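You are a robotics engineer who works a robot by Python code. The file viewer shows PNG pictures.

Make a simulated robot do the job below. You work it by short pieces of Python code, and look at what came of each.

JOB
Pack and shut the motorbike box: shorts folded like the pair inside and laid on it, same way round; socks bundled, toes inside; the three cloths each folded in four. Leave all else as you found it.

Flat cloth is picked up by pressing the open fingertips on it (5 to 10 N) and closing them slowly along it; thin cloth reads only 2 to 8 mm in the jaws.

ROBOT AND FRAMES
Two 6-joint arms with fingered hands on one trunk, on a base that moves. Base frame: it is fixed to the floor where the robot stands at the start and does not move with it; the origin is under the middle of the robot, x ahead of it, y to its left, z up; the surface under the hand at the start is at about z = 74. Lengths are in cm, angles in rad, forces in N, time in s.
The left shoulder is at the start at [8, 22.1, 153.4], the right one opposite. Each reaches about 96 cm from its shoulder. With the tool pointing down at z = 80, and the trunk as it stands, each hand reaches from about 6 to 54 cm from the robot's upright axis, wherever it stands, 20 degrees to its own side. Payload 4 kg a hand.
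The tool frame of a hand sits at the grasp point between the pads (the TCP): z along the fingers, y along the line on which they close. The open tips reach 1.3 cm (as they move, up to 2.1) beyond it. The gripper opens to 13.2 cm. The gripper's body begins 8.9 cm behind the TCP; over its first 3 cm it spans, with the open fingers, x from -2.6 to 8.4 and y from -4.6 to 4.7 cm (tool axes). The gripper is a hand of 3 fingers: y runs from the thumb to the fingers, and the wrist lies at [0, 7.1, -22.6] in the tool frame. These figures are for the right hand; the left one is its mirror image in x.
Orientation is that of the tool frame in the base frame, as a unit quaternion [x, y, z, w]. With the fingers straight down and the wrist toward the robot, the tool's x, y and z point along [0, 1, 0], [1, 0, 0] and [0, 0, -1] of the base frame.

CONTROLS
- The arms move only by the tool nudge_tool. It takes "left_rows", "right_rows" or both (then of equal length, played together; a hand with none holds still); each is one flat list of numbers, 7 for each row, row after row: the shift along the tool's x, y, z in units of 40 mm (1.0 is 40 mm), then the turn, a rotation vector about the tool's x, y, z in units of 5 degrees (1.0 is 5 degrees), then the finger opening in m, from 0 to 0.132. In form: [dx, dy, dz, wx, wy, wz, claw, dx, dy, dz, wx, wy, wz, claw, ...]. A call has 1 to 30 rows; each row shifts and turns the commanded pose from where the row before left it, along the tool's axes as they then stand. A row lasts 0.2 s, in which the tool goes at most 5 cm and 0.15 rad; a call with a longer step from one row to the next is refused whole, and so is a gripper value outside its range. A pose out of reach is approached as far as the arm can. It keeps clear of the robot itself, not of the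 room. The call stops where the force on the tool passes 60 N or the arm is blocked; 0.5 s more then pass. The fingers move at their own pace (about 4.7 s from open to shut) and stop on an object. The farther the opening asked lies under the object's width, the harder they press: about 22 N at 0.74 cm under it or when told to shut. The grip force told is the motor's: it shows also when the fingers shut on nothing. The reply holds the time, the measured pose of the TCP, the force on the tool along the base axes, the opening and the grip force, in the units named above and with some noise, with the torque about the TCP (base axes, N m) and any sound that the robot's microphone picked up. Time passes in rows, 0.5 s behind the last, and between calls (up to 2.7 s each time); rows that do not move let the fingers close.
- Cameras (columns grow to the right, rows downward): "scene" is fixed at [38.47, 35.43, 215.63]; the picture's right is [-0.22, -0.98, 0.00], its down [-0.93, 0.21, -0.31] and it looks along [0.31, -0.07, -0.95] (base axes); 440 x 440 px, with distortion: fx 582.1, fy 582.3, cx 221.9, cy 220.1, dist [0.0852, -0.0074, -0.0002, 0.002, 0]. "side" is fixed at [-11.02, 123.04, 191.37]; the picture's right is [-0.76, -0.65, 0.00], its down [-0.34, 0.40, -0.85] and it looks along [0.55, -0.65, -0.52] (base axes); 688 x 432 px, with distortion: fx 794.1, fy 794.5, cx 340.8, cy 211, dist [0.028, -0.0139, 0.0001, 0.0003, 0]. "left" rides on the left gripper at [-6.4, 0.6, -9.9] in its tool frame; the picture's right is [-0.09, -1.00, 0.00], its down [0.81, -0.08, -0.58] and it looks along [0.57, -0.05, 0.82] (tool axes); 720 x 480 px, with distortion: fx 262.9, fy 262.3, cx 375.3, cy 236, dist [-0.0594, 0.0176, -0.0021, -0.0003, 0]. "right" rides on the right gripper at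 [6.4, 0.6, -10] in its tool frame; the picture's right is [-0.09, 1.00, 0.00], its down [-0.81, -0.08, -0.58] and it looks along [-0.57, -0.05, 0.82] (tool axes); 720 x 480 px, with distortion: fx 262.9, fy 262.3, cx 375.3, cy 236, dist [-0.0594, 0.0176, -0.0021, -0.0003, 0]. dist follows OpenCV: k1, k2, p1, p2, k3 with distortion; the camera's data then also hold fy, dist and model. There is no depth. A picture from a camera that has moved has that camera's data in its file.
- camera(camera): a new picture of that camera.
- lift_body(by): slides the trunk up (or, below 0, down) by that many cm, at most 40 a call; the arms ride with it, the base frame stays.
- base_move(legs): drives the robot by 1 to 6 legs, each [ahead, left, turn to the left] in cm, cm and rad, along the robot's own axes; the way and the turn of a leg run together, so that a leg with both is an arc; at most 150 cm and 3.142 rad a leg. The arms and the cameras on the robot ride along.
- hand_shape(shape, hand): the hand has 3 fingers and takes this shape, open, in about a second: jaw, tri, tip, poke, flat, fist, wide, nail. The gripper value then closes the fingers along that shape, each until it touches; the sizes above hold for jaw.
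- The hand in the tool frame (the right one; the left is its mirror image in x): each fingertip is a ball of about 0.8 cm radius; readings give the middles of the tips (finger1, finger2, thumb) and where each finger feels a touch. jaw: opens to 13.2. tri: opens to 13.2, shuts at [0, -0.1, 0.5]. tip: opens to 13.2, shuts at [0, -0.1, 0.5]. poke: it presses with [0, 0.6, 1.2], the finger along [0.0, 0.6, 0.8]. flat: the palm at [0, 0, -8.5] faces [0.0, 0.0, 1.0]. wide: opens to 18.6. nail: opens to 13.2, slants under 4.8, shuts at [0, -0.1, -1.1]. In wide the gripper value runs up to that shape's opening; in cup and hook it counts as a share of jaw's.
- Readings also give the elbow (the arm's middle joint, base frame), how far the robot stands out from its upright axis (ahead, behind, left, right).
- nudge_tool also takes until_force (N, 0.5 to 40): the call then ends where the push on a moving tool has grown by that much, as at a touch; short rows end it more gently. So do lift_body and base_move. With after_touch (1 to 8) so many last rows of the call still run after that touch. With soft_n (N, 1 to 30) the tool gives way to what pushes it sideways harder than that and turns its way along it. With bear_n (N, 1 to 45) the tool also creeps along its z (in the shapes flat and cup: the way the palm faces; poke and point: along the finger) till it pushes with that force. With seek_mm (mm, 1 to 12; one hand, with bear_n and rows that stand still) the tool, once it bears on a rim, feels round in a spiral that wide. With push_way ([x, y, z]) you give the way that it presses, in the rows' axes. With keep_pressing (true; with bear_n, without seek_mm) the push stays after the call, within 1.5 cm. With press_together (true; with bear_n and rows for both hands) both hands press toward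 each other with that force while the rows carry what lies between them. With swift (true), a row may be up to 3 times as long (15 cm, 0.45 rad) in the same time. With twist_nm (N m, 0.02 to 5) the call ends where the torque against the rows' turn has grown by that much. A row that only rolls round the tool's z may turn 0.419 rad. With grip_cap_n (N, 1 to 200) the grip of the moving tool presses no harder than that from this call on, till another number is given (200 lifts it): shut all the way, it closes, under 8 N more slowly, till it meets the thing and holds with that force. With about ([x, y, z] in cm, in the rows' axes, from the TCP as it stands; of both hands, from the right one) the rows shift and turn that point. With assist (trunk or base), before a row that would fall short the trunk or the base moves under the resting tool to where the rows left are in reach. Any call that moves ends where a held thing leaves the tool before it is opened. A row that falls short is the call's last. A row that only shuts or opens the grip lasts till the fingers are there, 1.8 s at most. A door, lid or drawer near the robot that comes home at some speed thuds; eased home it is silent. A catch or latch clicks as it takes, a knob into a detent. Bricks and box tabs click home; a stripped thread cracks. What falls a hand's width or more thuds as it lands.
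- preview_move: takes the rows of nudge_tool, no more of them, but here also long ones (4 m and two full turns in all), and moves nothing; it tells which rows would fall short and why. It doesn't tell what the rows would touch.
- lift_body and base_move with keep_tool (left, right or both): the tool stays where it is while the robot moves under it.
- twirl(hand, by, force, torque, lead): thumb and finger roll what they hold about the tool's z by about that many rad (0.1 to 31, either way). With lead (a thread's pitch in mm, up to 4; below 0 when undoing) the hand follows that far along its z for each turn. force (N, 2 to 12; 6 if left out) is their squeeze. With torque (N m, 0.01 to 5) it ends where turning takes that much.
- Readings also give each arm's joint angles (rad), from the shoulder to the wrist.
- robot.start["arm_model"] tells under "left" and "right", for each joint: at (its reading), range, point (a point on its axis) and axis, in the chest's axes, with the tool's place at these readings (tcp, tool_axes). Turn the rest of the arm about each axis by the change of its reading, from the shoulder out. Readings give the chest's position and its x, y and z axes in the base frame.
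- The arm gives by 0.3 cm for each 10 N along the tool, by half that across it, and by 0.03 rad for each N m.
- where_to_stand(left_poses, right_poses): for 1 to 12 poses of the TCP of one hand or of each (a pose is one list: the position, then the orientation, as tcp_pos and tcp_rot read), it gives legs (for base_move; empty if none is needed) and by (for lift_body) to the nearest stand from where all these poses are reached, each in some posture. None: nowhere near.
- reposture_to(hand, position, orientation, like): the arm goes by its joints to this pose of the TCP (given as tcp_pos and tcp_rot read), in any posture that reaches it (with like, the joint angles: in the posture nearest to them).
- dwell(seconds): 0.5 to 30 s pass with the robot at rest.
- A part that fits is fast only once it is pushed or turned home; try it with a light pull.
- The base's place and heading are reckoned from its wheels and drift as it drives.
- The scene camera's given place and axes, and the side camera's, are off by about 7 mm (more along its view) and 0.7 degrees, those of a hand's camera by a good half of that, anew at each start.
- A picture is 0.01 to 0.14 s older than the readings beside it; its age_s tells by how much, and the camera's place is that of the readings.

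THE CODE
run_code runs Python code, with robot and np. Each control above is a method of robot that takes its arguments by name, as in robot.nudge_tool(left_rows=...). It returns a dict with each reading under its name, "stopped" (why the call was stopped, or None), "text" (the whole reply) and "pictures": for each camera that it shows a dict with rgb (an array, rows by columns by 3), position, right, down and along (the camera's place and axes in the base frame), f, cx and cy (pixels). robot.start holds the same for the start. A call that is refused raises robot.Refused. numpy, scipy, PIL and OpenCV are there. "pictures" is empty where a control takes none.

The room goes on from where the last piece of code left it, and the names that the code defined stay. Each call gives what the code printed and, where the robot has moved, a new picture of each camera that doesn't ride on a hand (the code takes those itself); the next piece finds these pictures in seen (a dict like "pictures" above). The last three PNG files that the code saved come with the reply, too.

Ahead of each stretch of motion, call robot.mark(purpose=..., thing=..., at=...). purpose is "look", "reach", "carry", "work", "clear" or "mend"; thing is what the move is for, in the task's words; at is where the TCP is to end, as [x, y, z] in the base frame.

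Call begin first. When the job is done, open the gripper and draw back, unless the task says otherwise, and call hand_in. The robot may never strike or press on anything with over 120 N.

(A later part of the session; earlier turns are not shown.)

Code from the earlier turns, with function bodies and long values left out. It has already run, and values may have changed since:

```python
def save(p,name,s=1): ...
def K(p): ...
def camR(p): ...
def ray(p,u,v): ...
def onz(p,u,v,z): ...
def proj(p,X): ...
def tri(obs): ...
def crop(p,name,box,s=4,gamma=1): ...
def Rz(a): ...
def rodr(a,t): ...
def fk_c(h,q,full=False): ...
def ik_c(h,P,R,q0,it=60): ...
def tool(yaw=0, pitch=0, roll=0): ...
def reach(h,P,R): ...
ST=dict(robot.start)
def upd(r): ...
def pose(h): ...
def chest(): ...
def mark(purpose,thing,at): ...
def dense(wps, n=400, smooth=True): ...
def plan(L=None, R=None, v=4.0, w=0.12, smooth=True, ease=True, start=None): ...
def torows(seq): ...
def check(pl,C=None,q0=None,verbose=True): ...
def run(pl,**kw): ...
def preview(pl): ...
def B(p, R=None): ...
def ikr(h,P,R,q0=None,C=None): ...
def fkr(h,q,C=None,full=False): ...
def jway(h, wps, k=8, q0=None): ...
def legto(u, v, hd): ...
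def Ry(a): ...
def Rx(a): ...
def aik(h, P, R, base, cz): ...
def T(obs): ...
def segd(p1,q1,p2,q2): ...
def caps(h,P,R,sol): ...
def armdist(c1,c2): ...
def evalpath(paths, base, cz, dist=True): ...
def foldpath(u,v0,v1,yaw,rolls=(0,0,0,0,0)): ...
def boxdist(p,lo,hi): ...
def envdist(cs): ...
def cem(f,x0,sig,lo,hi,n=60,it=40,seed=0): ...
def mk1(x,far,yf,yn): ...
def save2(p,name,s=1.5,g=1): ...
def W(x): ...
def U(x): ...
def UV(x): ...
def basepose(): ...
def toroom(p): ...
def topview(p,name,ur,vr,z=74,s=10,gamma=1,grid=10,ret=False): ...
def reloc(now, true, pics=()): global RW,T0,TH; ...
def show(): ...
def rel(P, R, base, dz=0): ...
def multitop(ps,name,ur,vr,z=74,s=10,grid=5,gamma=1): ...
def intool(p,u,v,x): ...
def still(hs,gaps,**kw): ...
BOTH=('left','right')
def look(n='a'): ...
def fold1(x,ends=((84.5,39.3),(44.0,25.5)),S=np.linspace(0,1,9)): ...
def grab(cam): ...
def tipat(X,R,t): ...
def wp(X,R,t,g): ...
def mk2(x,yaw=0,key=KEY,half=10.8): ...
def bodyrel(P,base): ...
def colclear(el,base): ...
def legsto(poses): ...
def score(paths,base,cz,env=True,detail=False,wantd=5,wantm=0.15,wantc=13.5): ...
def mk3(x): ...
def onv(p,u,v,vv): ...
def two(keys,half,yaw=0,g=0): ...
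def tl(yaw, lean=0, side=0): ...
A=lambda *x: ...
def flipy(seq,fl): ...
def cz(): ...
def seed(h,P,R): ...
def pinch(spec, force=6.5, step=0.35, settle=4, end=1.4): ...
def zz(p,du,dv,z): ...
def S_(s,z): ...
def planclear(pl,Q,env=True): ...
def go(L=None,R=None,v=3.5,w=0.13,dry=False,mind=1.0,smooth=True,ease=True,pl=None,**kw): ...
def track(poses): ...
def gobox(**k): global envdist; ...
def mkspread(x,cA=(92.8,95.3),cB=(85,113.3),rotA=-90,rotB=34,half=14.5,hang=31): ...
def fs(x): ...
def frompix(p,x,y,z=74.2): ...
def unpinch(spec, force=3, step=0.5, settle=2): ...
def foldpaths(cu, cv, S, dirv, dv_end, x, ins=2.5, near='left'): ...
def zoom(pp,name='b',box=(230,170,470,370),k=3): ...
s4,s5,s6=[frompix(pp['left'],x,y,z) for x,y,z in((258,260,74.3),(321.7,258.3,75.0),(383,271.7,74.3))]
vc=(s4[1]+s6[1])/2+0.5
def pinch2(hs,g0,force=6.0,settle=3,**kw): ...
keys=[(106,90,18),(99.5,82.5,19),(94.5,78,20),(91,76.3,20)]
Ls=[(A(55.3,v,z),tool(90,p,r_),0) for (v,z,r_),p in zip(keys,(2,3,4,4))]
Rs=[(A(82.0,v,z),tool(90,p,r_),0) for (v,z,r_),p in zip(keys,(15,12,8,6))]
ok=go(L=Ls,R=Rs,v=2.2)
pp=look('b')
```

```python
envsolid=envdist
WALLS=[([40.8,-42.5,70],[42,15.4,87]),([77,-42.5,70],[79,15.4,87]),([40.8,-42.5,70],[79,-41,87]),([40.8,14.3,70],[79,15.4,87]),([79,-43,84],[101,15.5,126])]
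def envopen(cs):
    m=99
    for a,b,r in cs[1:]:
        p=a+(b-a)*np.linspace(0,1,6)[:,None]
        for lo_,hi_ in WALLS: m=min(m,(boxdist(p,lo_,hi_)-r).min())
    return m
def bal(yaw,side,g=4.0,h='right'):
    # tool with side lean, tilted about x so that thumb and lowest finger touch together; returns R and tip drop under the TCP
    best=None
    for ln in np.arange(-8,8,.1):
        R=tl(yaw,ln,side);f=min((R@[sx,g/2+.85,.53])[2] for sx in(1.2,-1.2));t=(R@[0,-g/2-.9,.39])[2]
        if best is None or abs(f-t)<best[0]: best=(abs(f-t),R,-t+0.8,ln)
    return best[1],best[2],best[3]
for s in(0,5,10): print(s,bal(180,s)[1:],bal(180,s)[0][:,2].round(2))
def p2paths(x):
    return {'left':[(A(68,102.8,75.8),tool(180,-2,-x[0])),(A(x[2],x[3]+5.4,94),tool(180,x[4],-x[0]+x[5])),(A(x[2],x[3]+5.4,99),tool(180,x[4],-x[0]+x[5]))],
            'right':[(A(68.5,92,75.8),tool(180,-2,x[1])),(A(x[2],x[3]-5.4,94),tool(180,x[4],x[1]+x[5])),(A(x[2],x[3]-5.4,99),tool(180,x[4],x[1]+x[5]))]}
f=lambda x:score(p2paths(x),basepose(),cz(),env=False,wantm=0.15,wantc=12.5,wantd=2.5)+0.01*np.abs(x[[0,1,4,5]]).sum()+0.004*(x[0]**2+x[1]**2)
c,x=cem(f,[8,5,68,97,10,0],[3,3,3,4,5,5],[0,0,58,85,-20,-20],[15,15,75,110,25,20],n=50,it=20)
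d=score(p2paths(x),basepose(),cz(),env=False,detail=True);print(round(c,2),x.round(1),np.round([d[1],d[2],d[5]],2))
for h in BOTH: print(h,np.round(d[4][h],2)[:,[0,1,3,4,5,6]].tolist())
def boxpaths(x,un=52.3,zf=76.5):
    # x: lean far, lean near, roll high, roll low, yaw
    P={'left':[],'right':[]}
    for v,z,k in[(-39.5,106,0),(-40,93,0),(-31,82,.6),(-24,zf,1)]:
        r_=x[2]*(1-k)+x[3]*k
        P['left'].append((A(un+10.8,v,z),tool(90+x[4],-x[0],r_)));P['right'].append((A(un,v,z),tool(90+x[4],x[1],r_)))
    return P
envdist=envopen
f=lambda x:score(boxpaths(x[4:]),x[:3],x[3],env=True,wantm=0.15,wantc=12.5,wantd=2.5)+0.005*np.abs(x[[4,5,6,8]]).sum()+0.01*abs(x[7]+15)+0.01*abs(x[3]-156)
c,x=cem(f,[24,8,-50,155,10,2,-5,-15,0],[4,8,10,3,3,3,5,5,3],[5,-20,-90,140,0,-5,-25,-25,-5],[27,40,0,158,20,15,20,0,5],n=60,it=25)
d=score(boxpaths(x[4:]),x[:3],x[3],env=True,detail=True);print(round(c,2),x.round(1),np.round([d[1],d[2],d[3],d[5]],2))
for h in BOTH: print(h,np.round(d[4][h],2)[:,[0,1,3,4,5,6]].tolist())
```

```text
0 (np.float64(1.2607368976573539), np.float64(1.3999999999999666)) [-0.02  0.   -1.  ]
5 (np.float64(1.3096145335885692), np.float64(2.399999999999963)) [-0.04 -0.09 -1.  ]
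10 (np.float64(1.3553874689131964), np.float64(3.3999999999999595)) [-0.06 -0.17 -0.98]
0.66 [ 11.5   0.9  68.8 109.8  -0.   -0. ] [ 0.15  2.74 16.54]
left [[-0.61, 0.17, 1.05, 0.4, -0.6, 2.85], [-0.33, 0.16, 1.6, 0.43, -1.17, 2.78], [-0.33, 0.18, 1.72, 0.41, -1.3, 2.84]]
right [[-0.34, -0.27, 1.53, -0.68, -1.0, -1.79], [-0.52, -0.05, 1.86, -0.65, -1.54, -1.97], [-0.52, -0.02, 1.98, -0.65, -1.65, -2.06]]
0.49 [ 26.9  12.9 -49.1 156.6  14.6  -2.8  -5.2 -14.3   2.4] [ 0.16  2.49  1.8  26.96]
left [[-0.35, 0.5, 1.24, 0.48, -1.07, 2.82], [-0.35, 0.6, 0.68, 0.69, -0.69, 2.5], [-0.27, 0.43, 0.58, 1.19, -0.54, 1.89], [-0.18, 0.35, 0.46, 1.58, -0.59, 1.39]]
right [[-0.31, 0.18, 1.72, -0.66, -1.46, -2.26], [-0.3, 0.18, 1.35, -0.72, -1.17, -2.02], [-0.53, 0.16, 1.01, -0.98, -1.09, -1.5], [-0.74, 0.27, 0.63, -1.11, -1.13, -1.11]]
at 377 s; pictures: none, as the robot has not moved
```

```python
envdist=envsolid
RL,dL,_=bal(180,8);RR,dR,_=bal(180,-4)
pL=A(68.0,102.8,74.25+dL);pR=A(68.5,92.0,74.25+dR);print(pL,pR)
Ls=[(A(59,101,86),tl(138,3,6),6),(pL+[0,0,4],RL,6)];Rs=[(A(76,87.5,86),tl(140,3,-3),6),(pR+[0,0,4],RR,6)]
if go(L=Ls,R=Rs,dry=True):
    mark('reach','red cloth: second fold line',pL)
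    go(L=Ls,R=Rs)
    show();pp=look('a');multitop([pp['left'],pp['right']],'b.png',(48,88),(82,112),z=74.4,s=20)
```

```text
[ 68.   102.8   75.59] [68.5  92.   75.55]
13 rows {'left': (array([-0.64,  0.11,  0.  ,  1.25,  0.23, -0.73,  3.  ]), 0.16), 'right': (array([-0.34, -0.33,  0.  ,  1.69, -0.63, -1.04, -1.83]), 0.1)}
(box, column, lowest) {'left': (68.9, 19.9, 79.6), 'right': (47.4, 14.9, 79.6)} arm-arm start 4.0 min after 3.0
13 rows {'left': (array([-0.64,  0.11,  0.  ,  1.25,  0.23, -0.73,  3.  ]), 0.16), 'right': (array([-0.34, -0.33,  0.  ,  1.69, -0.63, -1.04, -1.83]), 0.1)}
(box, column, lowest) {'left': (68.9, 19.9, 79.6), 'right': (47.4, 14.9, 79.6)} arm-arm start 4.0 min after 3.0
t 380.5 stopped None base [29.63 81.43 40.73] chest z 150.16
  left [ 68.   102.81  79.5 ] y [-1.   -0.    0.06] z [-0.05 -0.14 -0.99] gap 5.95 grip 0.0 F [-0.81  0.28  0.2 ] q [-0.64  0.12  0.    1.24  0.23 -0.72  3.01] tips [[-1.23, 3.87, 0.51], [1.28, 3.81, 0.5], [-0.09, -3.89, 0.39]]
  right [68.59 92.04 79.54] y [-1.   -0.    0.04] z [-0.04  0.07 -1.  ] gap 5.95 grip 0.1 F [-0.52 -0.48  0.9 ] q [-0.34 -0.33  0.    1.68 -0.63 -1.02 -1.82] tips [[1.2, 3.78, 0.47], [-1.24, 3.7, 0.56], [0.05, -3.88, 0.4]]
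  > stops so far: 1
at 380 s; pictures: scene, side, a.png, b.png
```

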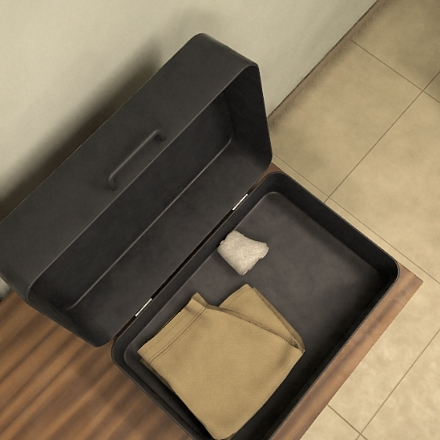

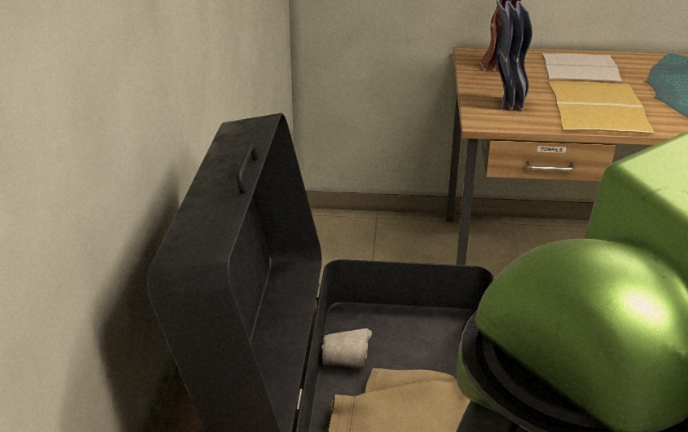

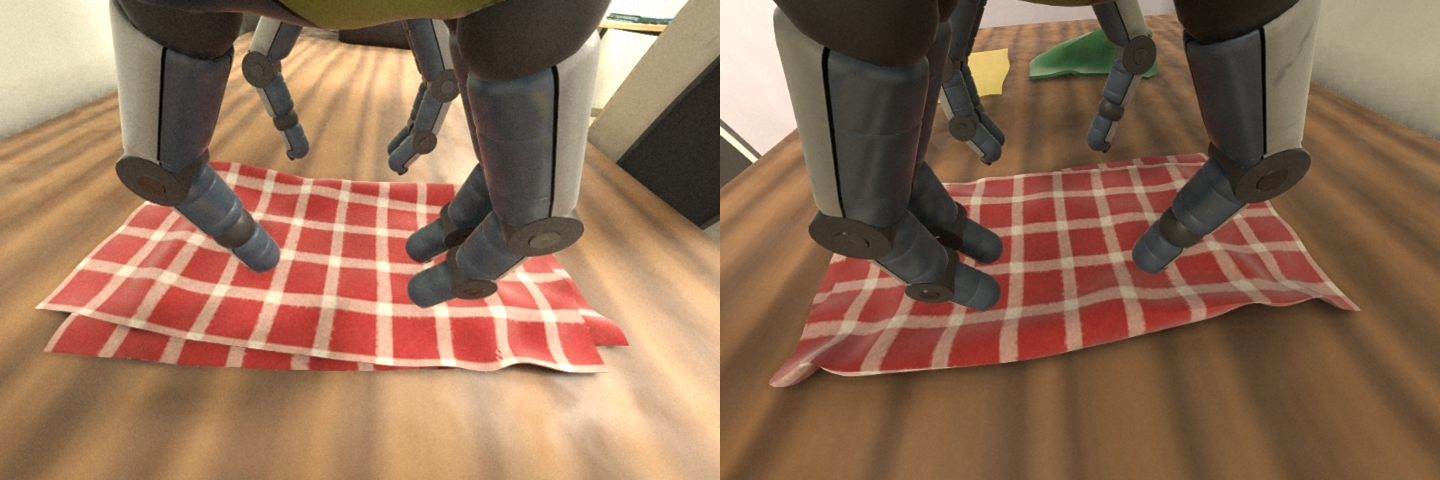

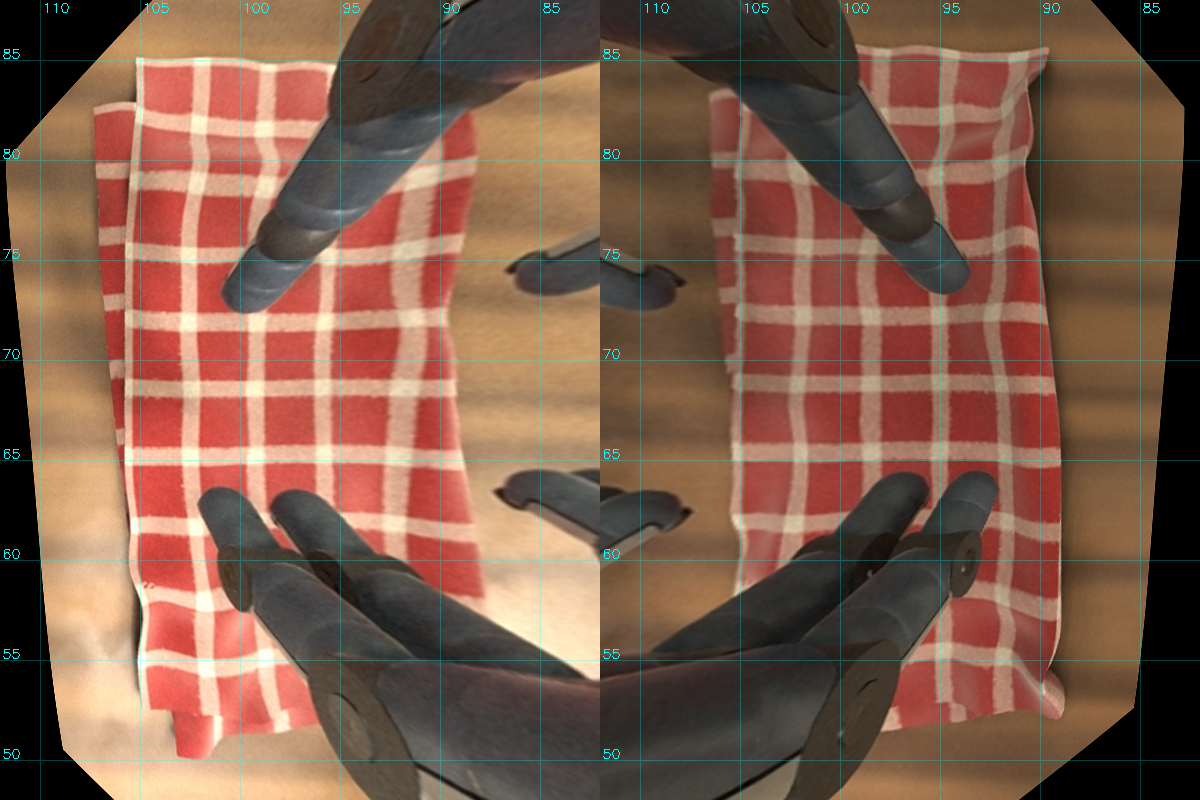

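```python
pL=A(68.1,102.9,75.65);pR=A(68.8,92.0,75.6)
offs=np.mean([UV(ST[h+'_force'])[2] for h in BOTH])
ok=go(L=[(pL,RL,6)],R=[(pR,RR,6)],v=1.3);show()
if ok:
    mark('work','red cloth: pinch the second fold line',pL)
    pinch2.off=offs;r=pinch2(BOTH,6.0,force=6.0);del pinch2.off
    show()
pp=look('a');zoom(pp)
```

```text
5 rows {'left': (array([-0.64,  0.16,  0.  ,  1.06,  0.27, -0.6 ,  2.95]), 0.05), 'right': (array([-0.33, -0.29,  0.  ,  1.54, -0.67, -0.94, -1.76]), 0.04)}
(box, column, lowest) {'left': (83.8, 25.0, 75.6), 'right': (47.4, 15.9, 75.6)} arm-arm start 3.0 min after 3.0
t 382.0 stopped None base [29.62 81.42 40.73] chest z 150.17
  left [ 68.12 102.9   75.73] y [-1.    0.    0.05] z [-0.05 -0.14 -0.99] gap 5.95 grip 0.0 F [-0.64 -0.77  1.8 ] q [-0.64  0.17  0.    1.05  0.27 -0.59  2.95] tips [[-1.23, 3.87, 0.51], [1.28, 3.81, 0.5], [-0.09, -3.89, 0.39]]
  right [68.81 92.04 75.61] y [-1.   -0.    0.03] z [-0.03  0.07 -1.  ] gap 5.95 grip 0.0 F [ 0.07 -0.7   1.2 ] q [-0.33 -0.29  0.    1.53 -0.68 -0.93 -1.75] tips [[1.2, 3.78, 0.47], [-1.24, 3.7, 0.56], [0.05, -3.88, 0.4]]
  > stops so far: 1
t 386.2 stopped None base [29.62 81.42 40.73] chest z 150.16
  left [ 68.08 102.8   75.61] y [-1.    0.    0.05] z [-0.05 -0.14 -0.99] gap 0.0 grip 22.1 F [-1.82 -1.09  7.1 ] q [-0.64  0.17  0.    1.04  0.27 -0.59  2.95] tips [[-1.2, 0.66, 0.43], [1.24, 0.24, 0.57], [0.01, -1.01, 0.37]]
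  right [68.82 92.14 75.68] y [-1.   -0.    0.03] z [-0.03  0.07 -1.  ] gap 0.0 grip 22.1 F [-0.55  0.59  6.  ] q [-0.33 -0.29  0.    1.53 -0.68 -0.93 -1.75] tips [[1.18, 0.34, 0.59], [-1.25, 0.37, 0.6], [-0.02, -1.37, 0.29]]
  > stops so far: 1
at 386 s; pictures: scene, side, a.png, b.png
```

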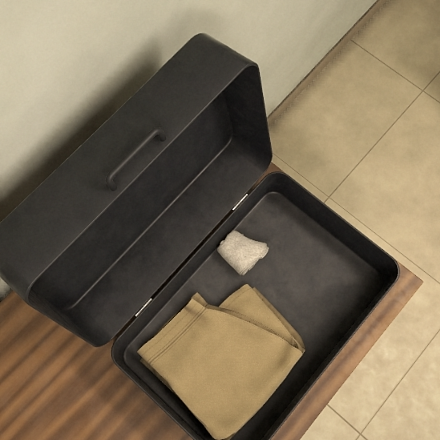

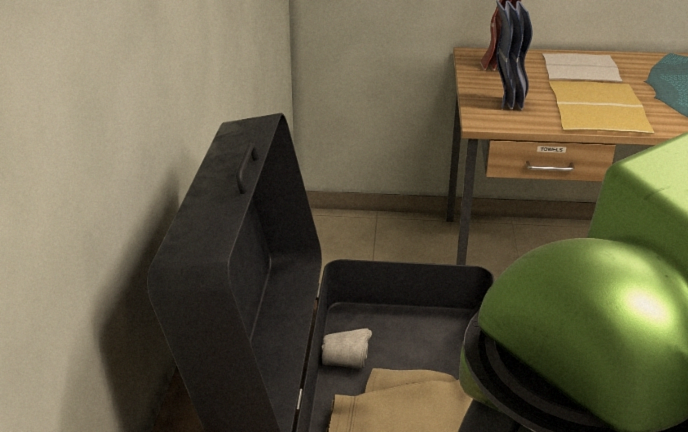

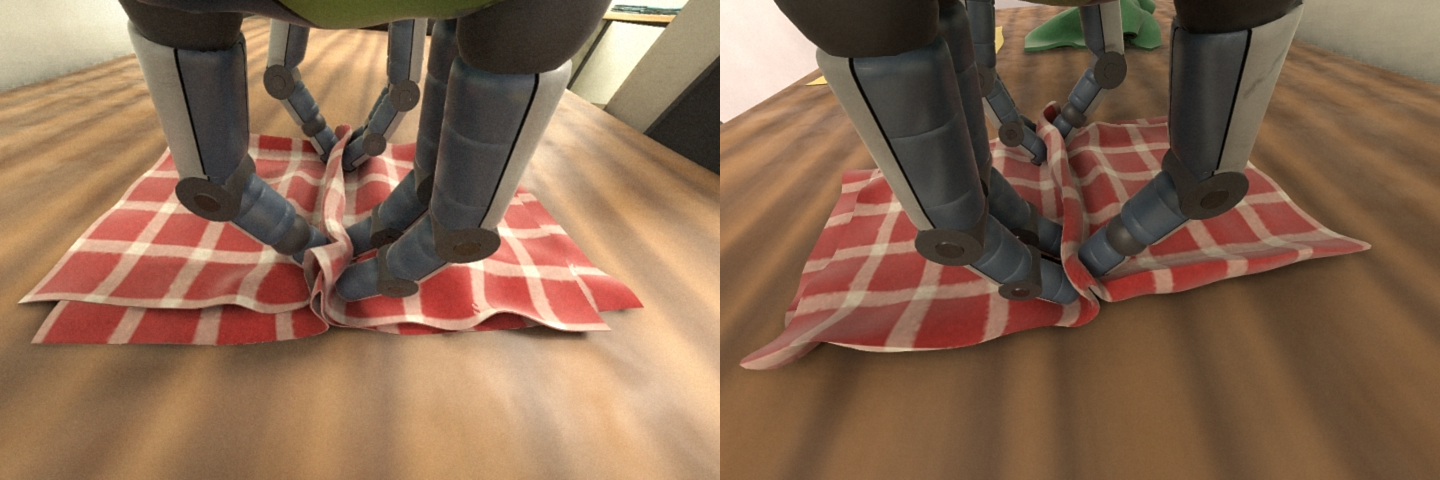

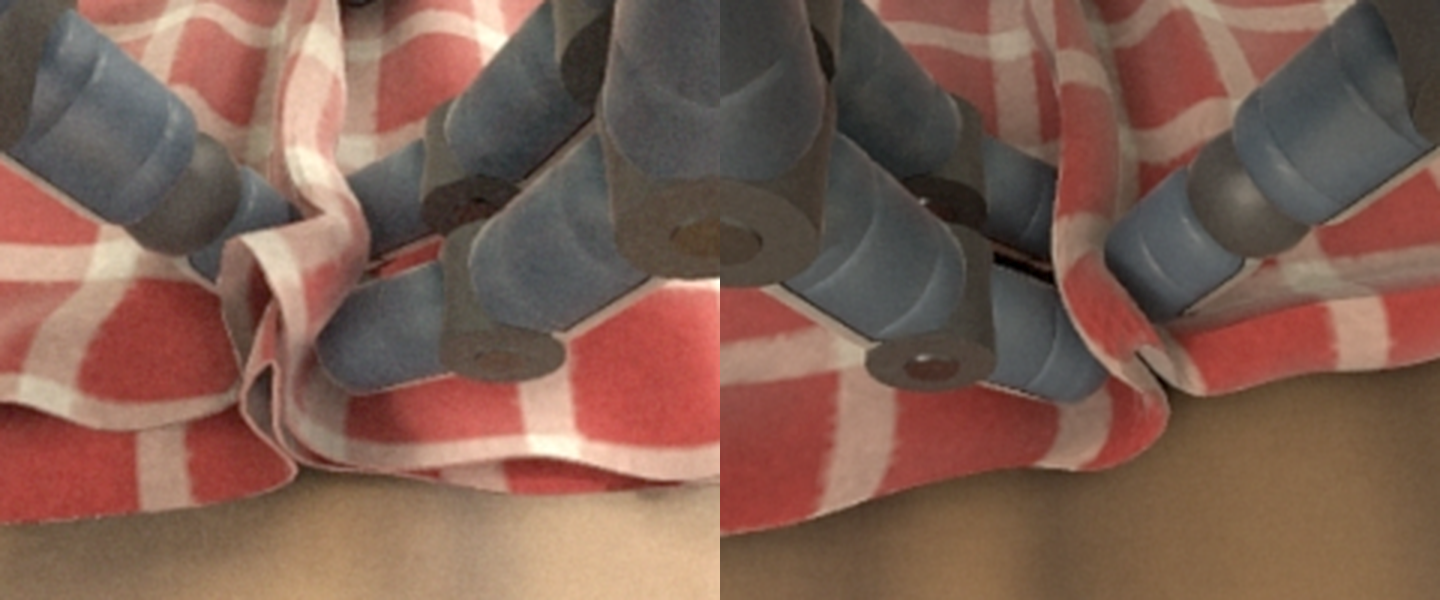

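```python
def carry(x,z=99.6):
    M=Rz(np.radians(x[4]));c=A(x[0],x[1],z)
    return {'left':[(c+M@[0,5.45,0],M@tl(180,x[2],10+x[3]))],'right':[(c+M@[0,-5.45,0],M@tl(180,x[2],-2+x[3]))]}
for x in ([72,104,0,0,0],[76,106,0,0,0],[78,108,-5,2,0],[74,105,-8,2,0],[74,105,-8,2,-8],[82,112,-5,2,0]):
    d=score(carry(x),basepose(),cz(),env=False,detail=True);print(x,np.round([d[1],d[2],d[5]],2),{h:d[4][h][0].round(2).tolist() for h in BOTH})
```

```text
[72, 104, 0, 0, 0] [ 0.02  3.09 19.6 ] {'left': [-0.48, 0.21, 0.0, 1.7, 0.29, -1.26, 2.98], 'right': [-0.36, -0.13, 0.0, 2.11, -0.58, -1.57, -2.18]}
[76, 106, 0, 0, 0] [ 0.05  3.09 22.35] {'left': [-0.46, 0.33, 0.0, 1.54, 0.31, -1.22, 2.95], 'right': [-0.29, -0.04, 0.0, 2.01, -0.55, -1.53, -2.24]}
[78, 108, -5, 2, 0] [ 0.13  3.02 23.97] {'left': [-0.41, 0.34, 0.0, 1.49, 0.41, -1.13, 2.87], 'right': [-0.33, 0.02, 0.0, 1.92, -0.66, -1.5, -2.21]}
[74, 105, -8, 2, 0] [ 0.1   3.09 20.12] {'left': [-0.44, 0.19, 0.0, 1.69, 0.4, -1.12, 2.9], 'right': [-0.42, -0.11, 0.0, 2.05, -0.74, -1.52, -2.14]}
[74, 105, -8, 2, -8] [ 0.26  2.49 20.79] {'left': [-0.42, 0.24, 0.0, 1.63, 0.51, -1.17, 2.75], 'right': [-0.45, -0.09, 0.0, 2.03, -0.8, -1.63, -2.02]}
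[82, 112, -5, 2, 0] [ 0.22  2.8  28.49] {'left': [-0.36, 0.49, 0.0, 1.26, 0.46, -1.08, 2.78], 'right': [-0.29, 0.16, 0.0, 1.75, -0.65, -1.46, -2.22]}
at 386 s; pictures: none, as the robot has not moved
```

```python
C=carry([78,108,-5,2,-3])
Ls=[(A(68.3,103.3,80),tl(178,2,10),0),(*C['left'][0],0)];Rs=[(A(68.7,92.4,80),tl(178,1,-3),0),(*C['right'][0],0)]
mark('carry','red cloth',C['left'][0][0])
ok=go(L=Ls,R=Rs,v=2.2);show();pp=look('a')
```

```text
15 rows {'left': (array([-0.4 ,  0.35,  0.  ,  1.47,  0.46, -1.15,  2.8 ]), 0.09), 'right': (array([-0.36,  0.03,  0.  ,  1.91, -0.69, -1.54, -2.15]), 0.07)}
(box, column, lowest) {'left': (83.8, 25.0, 75.6), 'right': (47.6, 16.3, 75.7)} arm-arm start 2.9 min after 2.7
t 389.8 stopped None base [29.62 81.42 40.73] chest z 150.16
  left [ 78.15 113.41  99.3 ] y [-1.    0.05 -0.09] z [ 0.07 -0.21 -0.97] gap 0.0 grip 21.7 F [-1.46 -4.89 -0.1 ] q [-0.4   0.34  0.    1.48  0.45 -1.14  2.81] tips [[-1.23, 0.5, 0.37], [1.17, 0.33, 0.56], [-0.03, -0.91, 0.36]]
  right [ 77.77 102.52  99.34] y [-1.    0.05 -0.08] z [ 0.08 -0.   -1.  ] gap 0.0 grip 22.3 F [-0.1   4.11  0.3 ] q [-0.35  0.02  0.    1.91 -0.68 -1.53 -2.15] tips [[1.18, 0.34, 0.59], [-1.25, 0.37, 0.6], [-0.05, -1.19, 0.41]]
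  > stops so far: 1
at 391 s; pictures: scene, side, a.png
```

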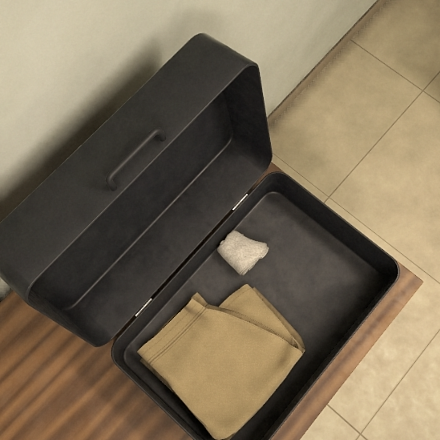

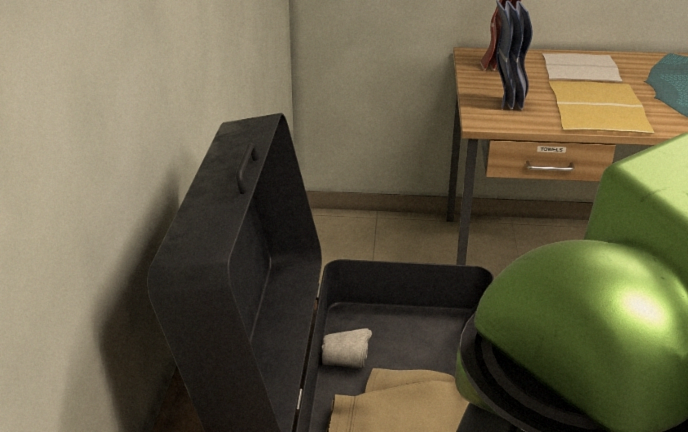

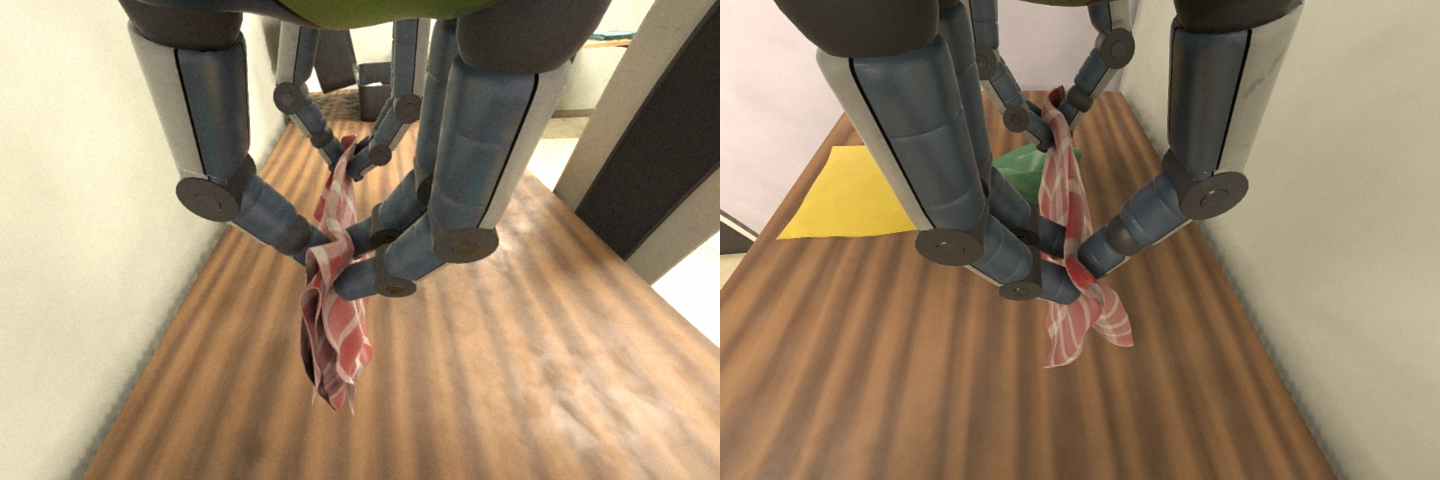

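```python
mark('carry','red cloth',(62,-35,106))
upd(robot.lift_body(by=7.0));show()
for poses in ([(22,66,-30),(25.5,12,-49)],[(23,64,-49),(25.5,12,-49)]):
    lg,ed=track(poses);print(np.round(lg,2),ed)
```

```text
t 391.9 stopped None base [29.62 81.42 40.73] chest z 157.12
  left [ 78.11 113.43 106.28] y [-0.99  0.05 -0.09] z [ 0.07 -0.21 -0.97] gap 0.0 grip 21.8 F [-0.86 -3.7  -0.5 ] q [-0.4   0.34  0.    1.48  0.45 -1.14  2.81] tips [[-1.23, 0.5, 0.37], [1.17, 0.33, 0.56], [-0.03, -0.91, 0.36]]
  right [ 77.84 102.56 106.31] y [-1.    0.05 -0.08] z [ 0.07 -0.01 -1.  ] gap 0.0 grip 22.0 F [0.05 3.98 0.7 ] q [-0.35  0.03  0.    1.91 -0.68 -1.53 -2.15] tips [[1.18, 0.34, 0.59], [-1.25, 0.37, 0.6], [-0.05, -1.19, 0.41]]
  > stops so far: 1
left [(83, 103, 84.8), (86, 93, 74.1), (87, 82, 63.1), (86, 71, 52.0), (84, 60, 41.1), (80, 49, 30.6), (75, 40, 20.9), (68, 31, 14.0), (68, 22, 7.1), (68, 14, 1.1), (67, 5, 1.4), (66, -3, 2.4), (64, -12, 3.8), (62, -20, 5.6), (60, -28, 7.7), (58, -36, 10.2)]
right [(81, 93, 53.3), (82, 82, 49.7), (82, 72, 47.2), (80, 62, 40.0), (76, 52, 31.9), (72, 43, 24.2), (65, 35, 19.3), (58, 27, 19.8), (58, 19, 17.0), (57, 11, 17.0), (56, 3, 17.8), (55, -5, 17.8), (53, -13, 17.8), (52, -21, 17.8), (49, -28, 17.8), (47, -36, 17.8)]
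base u max 29.8
[[ -9.63 -15.61  -1.23]
 [ 37.22 -39.62  -0.33]] 1.0679210382180946
left [(84, 101, 82.4), (88, 87, 68.9), (89, 74, 55.1), (87, 60, 41.2), (82, 47, 28.0), (75, 35, 15.8), (66, 24, 9.6), (55, 16, 12.7), (56, 9, 12.4), (56, 3, 12.0), (56, -4, 11.7), (56, -10, 11.4), (57, -17, 11.1), (57, -23, 10.8), (57, -30, 10.5), (58, -36, 10.2)]
right [(82, 90, 52.3), (83, 78, 48.1), (82, 65, 42.5), (79, 52, 31.7), (73, 41, 21.7), (65, 31, 16.2), (56, 22, 18.9), (44, 16, 17.8), (45, 9, 17.8), (45, 3, 17.8), (45, -4, 17.8), (46, -10, 17.8), (46, -17, 17.8), (46, -23, 17.8), (47, -30, 17.8), (47, -36, 17.8)]
base u max 30.8
[[ -5.94 -19.81  -1.57]
 [ 40.88 -32.23   0.  ]] 9.55576248844061
at 392 s; pictures: scene, side
```

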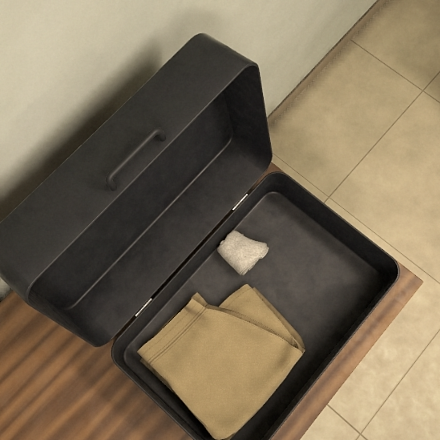

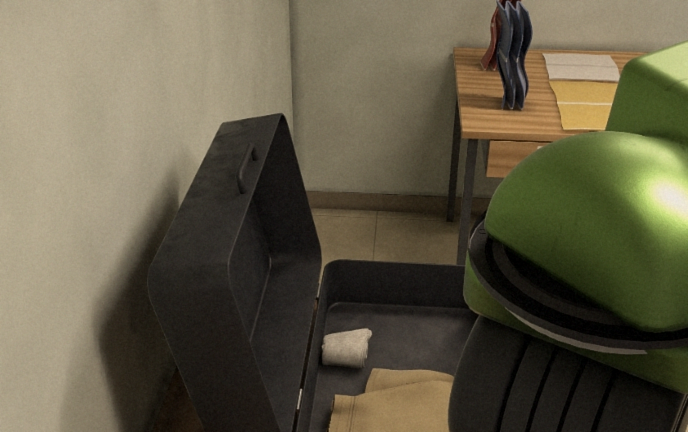

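```python
lg,ed=track([(18,71,-49),(24.5,13,-49)]);print(np.round(lg,2),ed)
if ed>9:
    upd(robot.base_move(legs=lg));show()
pp=look('a');multitop([pp['left'],pp['right']],'b.png',(30,90),(-55,25),z=87,s=8)
```

```text
left [(83, 101, 82.7), (86, 88, 69.8), (86, 75, 56.6), (83, 62, 43.7), (78, 50, 31.5), (71, 39, 21.2), (61, 30, 17.2), (50, 23, 19.0), (51, 15, 16.9), (52, 8, 16.0), (53, 1, 15.2), (53, -6, 14.4), (54, -14, 13.6), (55, -21, 12.8), (56, -28, 12.0), (57, -35, 11.2)]
right [(81, 91, 53.1), (81, 78, 50.0), (79, 66, 44.3), (75, 55, 35.0), (69, 44, 26.4), (60, 35, 22.9), (50, 28, 21.3), (39, 23, 19.1), (40, 16, 17.8), (41, 8, 17.8), (42, 1, 17.8), (43, -6, 17.8), (43, -13, 17.8), (44, -21, 17.8), (45, -28, 17.8), (46, -35, 17.8)]
base u max 29.3
[[-12.03 -12.46  -1.57]
 [ 48.04 -33.15   0.  ]] 11.16735661898467
t 400.5 stopped None base [ 21.67  13.18 -51.17] chest z 157.11
  left [ 51.9  -36.09 106.3 ] y [ 0.08  0.99 -0.09] z [-0.22 -0.07 -0.97] gap 0.0 grip 21.8 F [-3.88  1.27  0.5 ] q [-0.4   0.34  0.    1.49  0.45 -1.14  2.81] tips [[-1.21, 0.46, 0.43], [1.17, 0.33, 0.56], [0.06, -0.84, 0.31]]
  right [ 41.   -35.45 106.31] y [ 0.09  0.99 -0.08] z [-0.01 -0.08 -1.  ] gap 0.0 grip 22.1 F [3.11 0.15 0.6 ] q [-0.35  0.02  0.    1.91 -0.69 -1.54 -2.14] tips [[1.18, 0.34, 0.59], [-1.25, 0.37, 0.6], [-0.05, -1.19, 0.41]]
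  > stops so far: 1
at 401 s; pictures: scene, side, a.png, b.png
```

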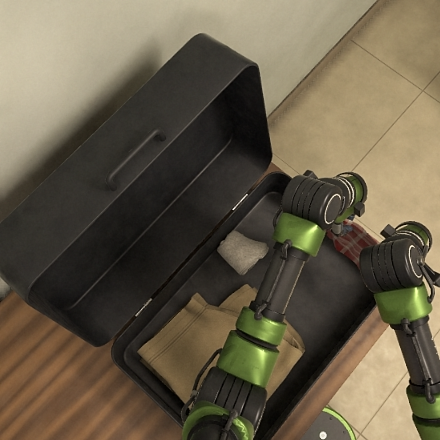

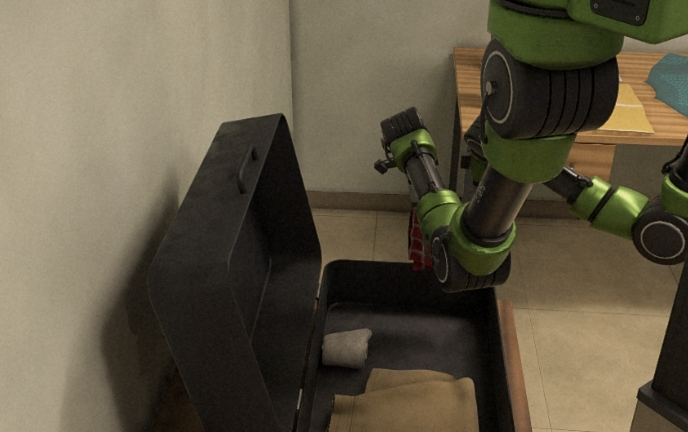

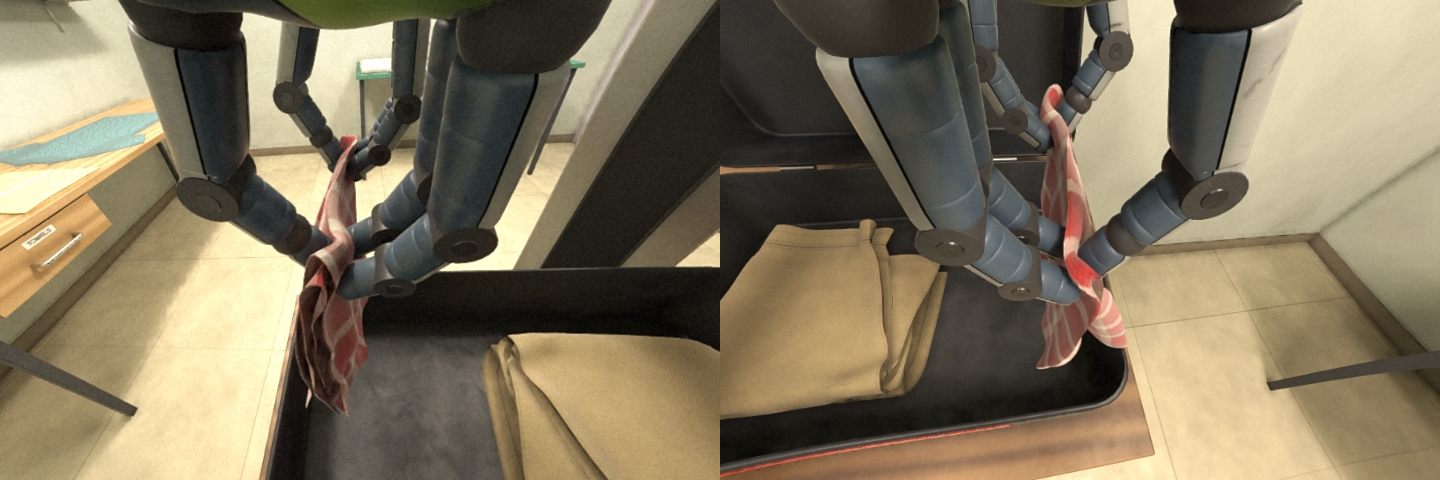

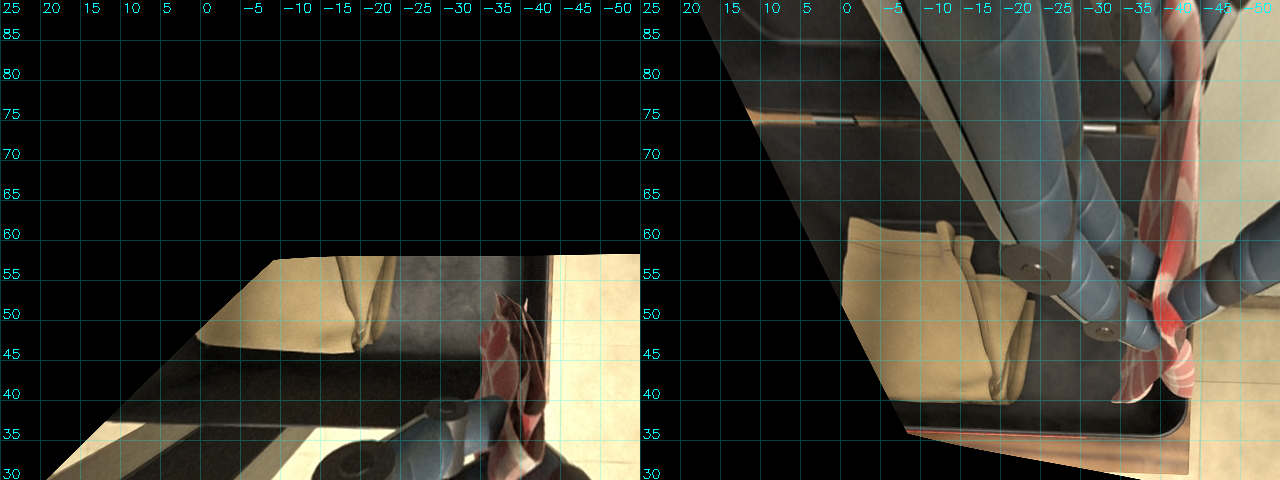

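```python
multitop([pp['left']],'a.png',(30,60),(-50,15),z=87,s=18,gamma=0.6)
multitop([pp['right']],'b.png',(28,80),(-50,15),z=87,s=18,gamma=0.6)
multitop([pp['left'],pp['right']],'c.png',(30,80),(-50,0),z=75,s=14,gamma=0.6)
```

```text
at 401 s; pictures: a.png, b.png, c.png
```

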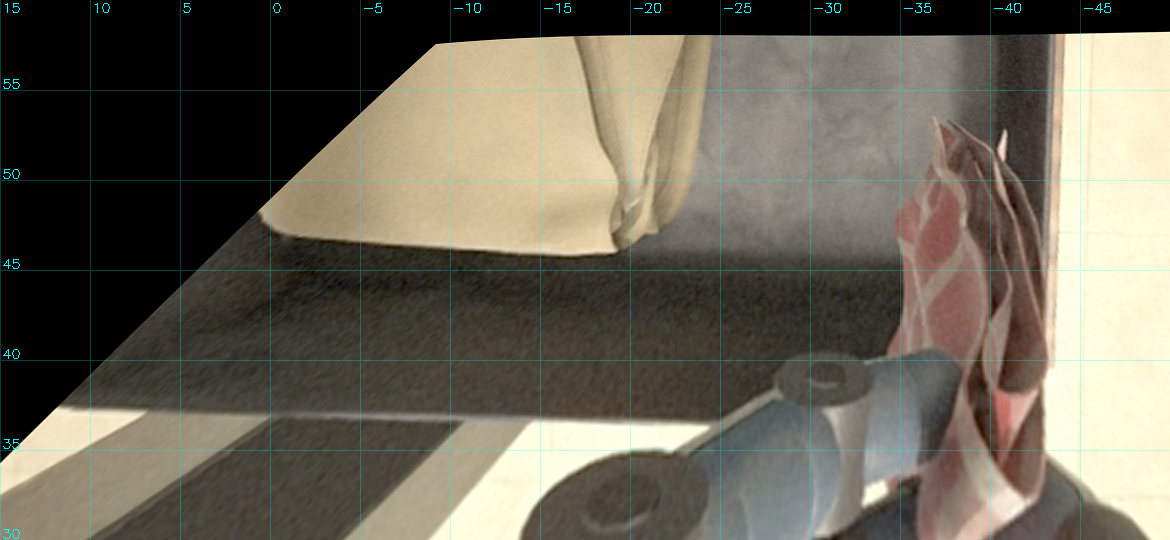

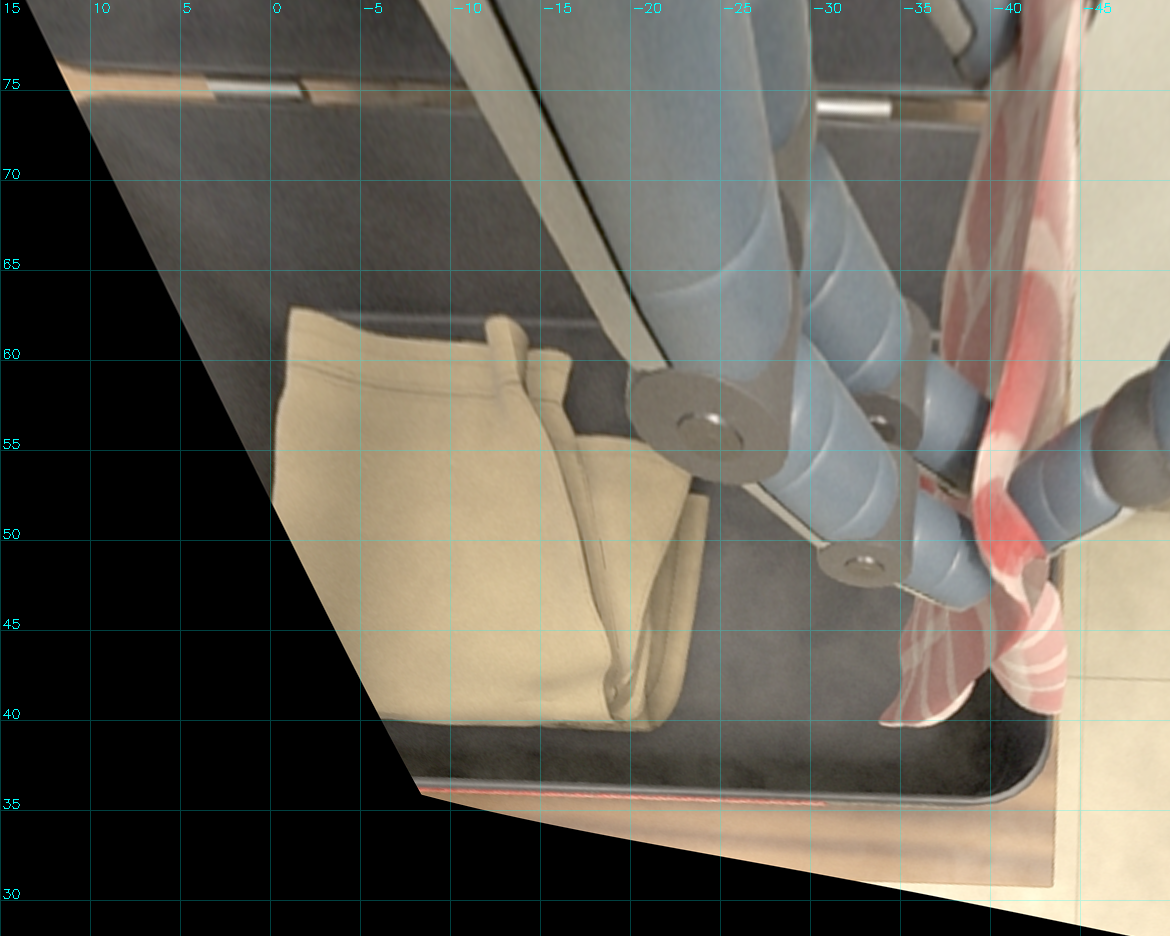

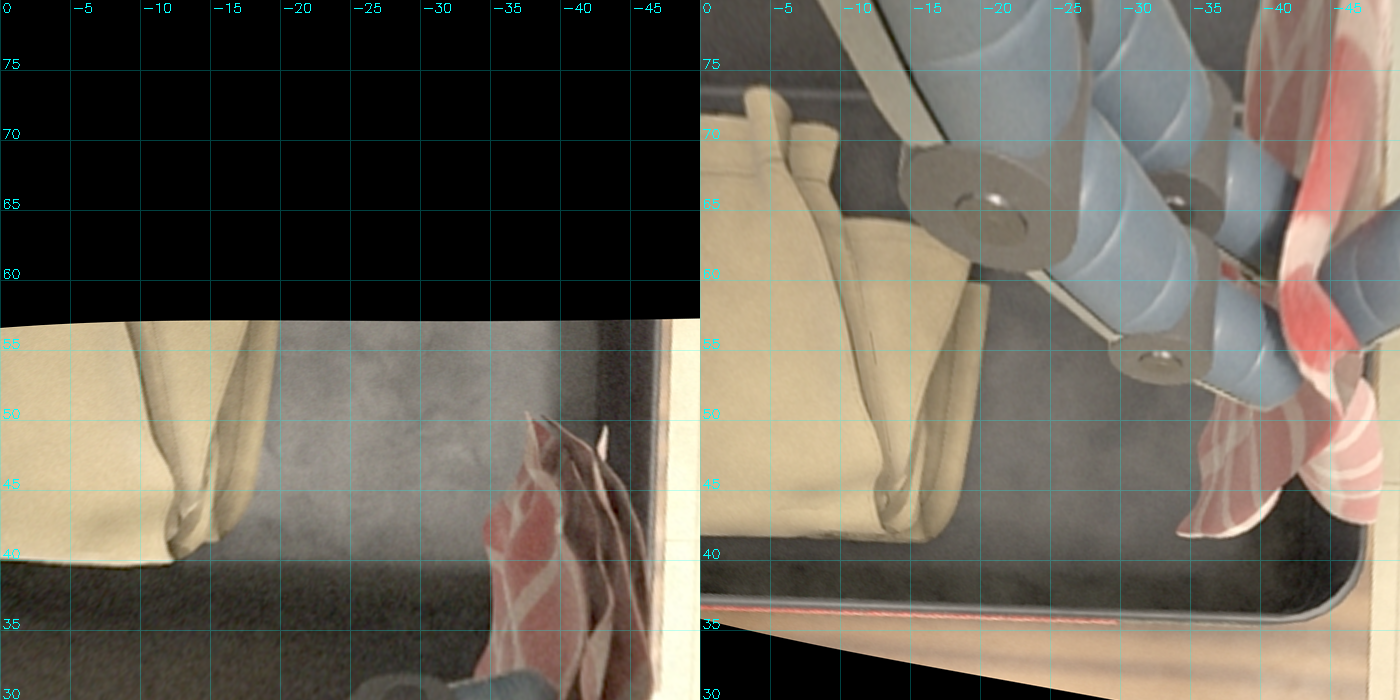

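```python
reloc([(35.3,-43.3),(36.2,-8),(74.5,-15.7)],[(40.8,-42.5),(40.8,-7.2),(79.3,-13.7)],[pp['left'],pp['right']]);show()
envdist=envopen
def boxway(un,sep,keys,sl=12,sr=0):
    return ([(A(un+sep,v,z),tl(90,ln,sl),0) for v,z,ln in keys],[(A(un,v,z),tl(90,ln,sr),0) for v,z,ln in keys])
keys=[(-33,104.5,-3),(-33.5,99,-3),(-37.8,92,-2),(-35.5,87.5,-5),(-29,80.8,-11),(-24.8,77.8,-15),(-22.8,77.0,-16)]
Ls,Rs=boxway(52.3,10.65,keys)
go(L=Ls,R=Rs,v=2,dry=True)
```

```text
reloc deg 1.64 shift at pts [4.97 1.2 ] res 0.07
t 400.5 stopped None base [ 25.62  13.59 -49.53] chest z 157.11
  left [ 57.26 -34.79 106.3 ] y [ 0.05  0.99 -0.09] z [-0.21 -0.07 -0.97] gap 0.0 grip 21.8 F [-3.92  1.16  0.5 ] q [-0.4   0.34  0.    1.49  0.45 -1.14  2.81] tips [[-1.21, 0.46, 0.43], [1.17, 0.33, 0.56], [0.06, -0.84, 0.31]]
  right [ 46.35 -34.46 106.31] y [ 0.06  0.99 -0.08] z [-0.01 -0.08 -1.  ] gap 0.0 grip 22.1 F [3.11 0.24 0.6 ] q [-0.35  0.02  0.    1.91 -0.69 -1.54 -2.14] tips [[1.18, 0.34, 0.59], [-1.25, 0.37, 0.6], [-0.05, -1.19, 0.41]]
  > stops so far: 1
23 rows {'left': (array([-0.13,  0.32,  0.  ,  0.5 ,  1.6 , -0.62,  1.29]), 0.17), 'right': (array([-0.79,  0.35,  0.  ,  0.46, -1.15, -1.13, -0.93]), 0.12)}
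(box, column, lowest) {'left': (2.5, 32.9, 77.0), 'right': (1.3, 23.9, 77.0)} arm-arm start 2.7 min after 2.2
at 401 s; pictures: none, as the robot has not moved
```

```python
mark('carry','red cloth into the box',Ls[-1][0])
ok=go(L=Ls[:3],R=Rs[:3],v=1.8);show();pp=look('a')
```

```text
13 rows {'left': (array([-0.33,  0.59,  0.  ,  0.67,  0.65, -0.71,  2.45]), 0.15), 'right': (array([-0.33,  0.2 ,  0.  ,  1.29, -0.68, -1.16, -1.93]), 0.07)}
(box, column, lowest) {'left': (4.2, 32.9, 92.0), 'right': (4.2, 23.9, 92.0)} arm-arm start 2.7 min after 2.2
t 405.5 stopped None base [ 25.62  13.59 -49.53] chest z 157.11
  left [ 62.92 -37.72  92.07] y [ 0.    1.   -0.04] z [-0.21 -0.04 -0.98] gap 0.0 grip 22.0 F [-0.12  0.98  0.6 ] q [-0.33  0.58  0.    0.68  0.65 -0.71  2.45] tips [[-1.21, 0.46, 0.43], [1.17, 0.33, 0.56], [0.06, -0.84, 0.31]]
  right [ 52.33 -37.75  92.04] y [-0.    1.   -0.04] z [ 0.   -0.04 -1.  ] gap 0.0 grip 22.4 F [ 0.35  0.61 -0.1 ] q [-0.33  0.2   0.    1.29 -0.68 -1.16 -1.93] tips [[1.18, 0.34, 0.59], [-1.25, 0.37, 0.6], [-0.05, -1.19, 0.41]]
  > stops so far: 1
at 406 s; pictures: scene, side, a.png
```

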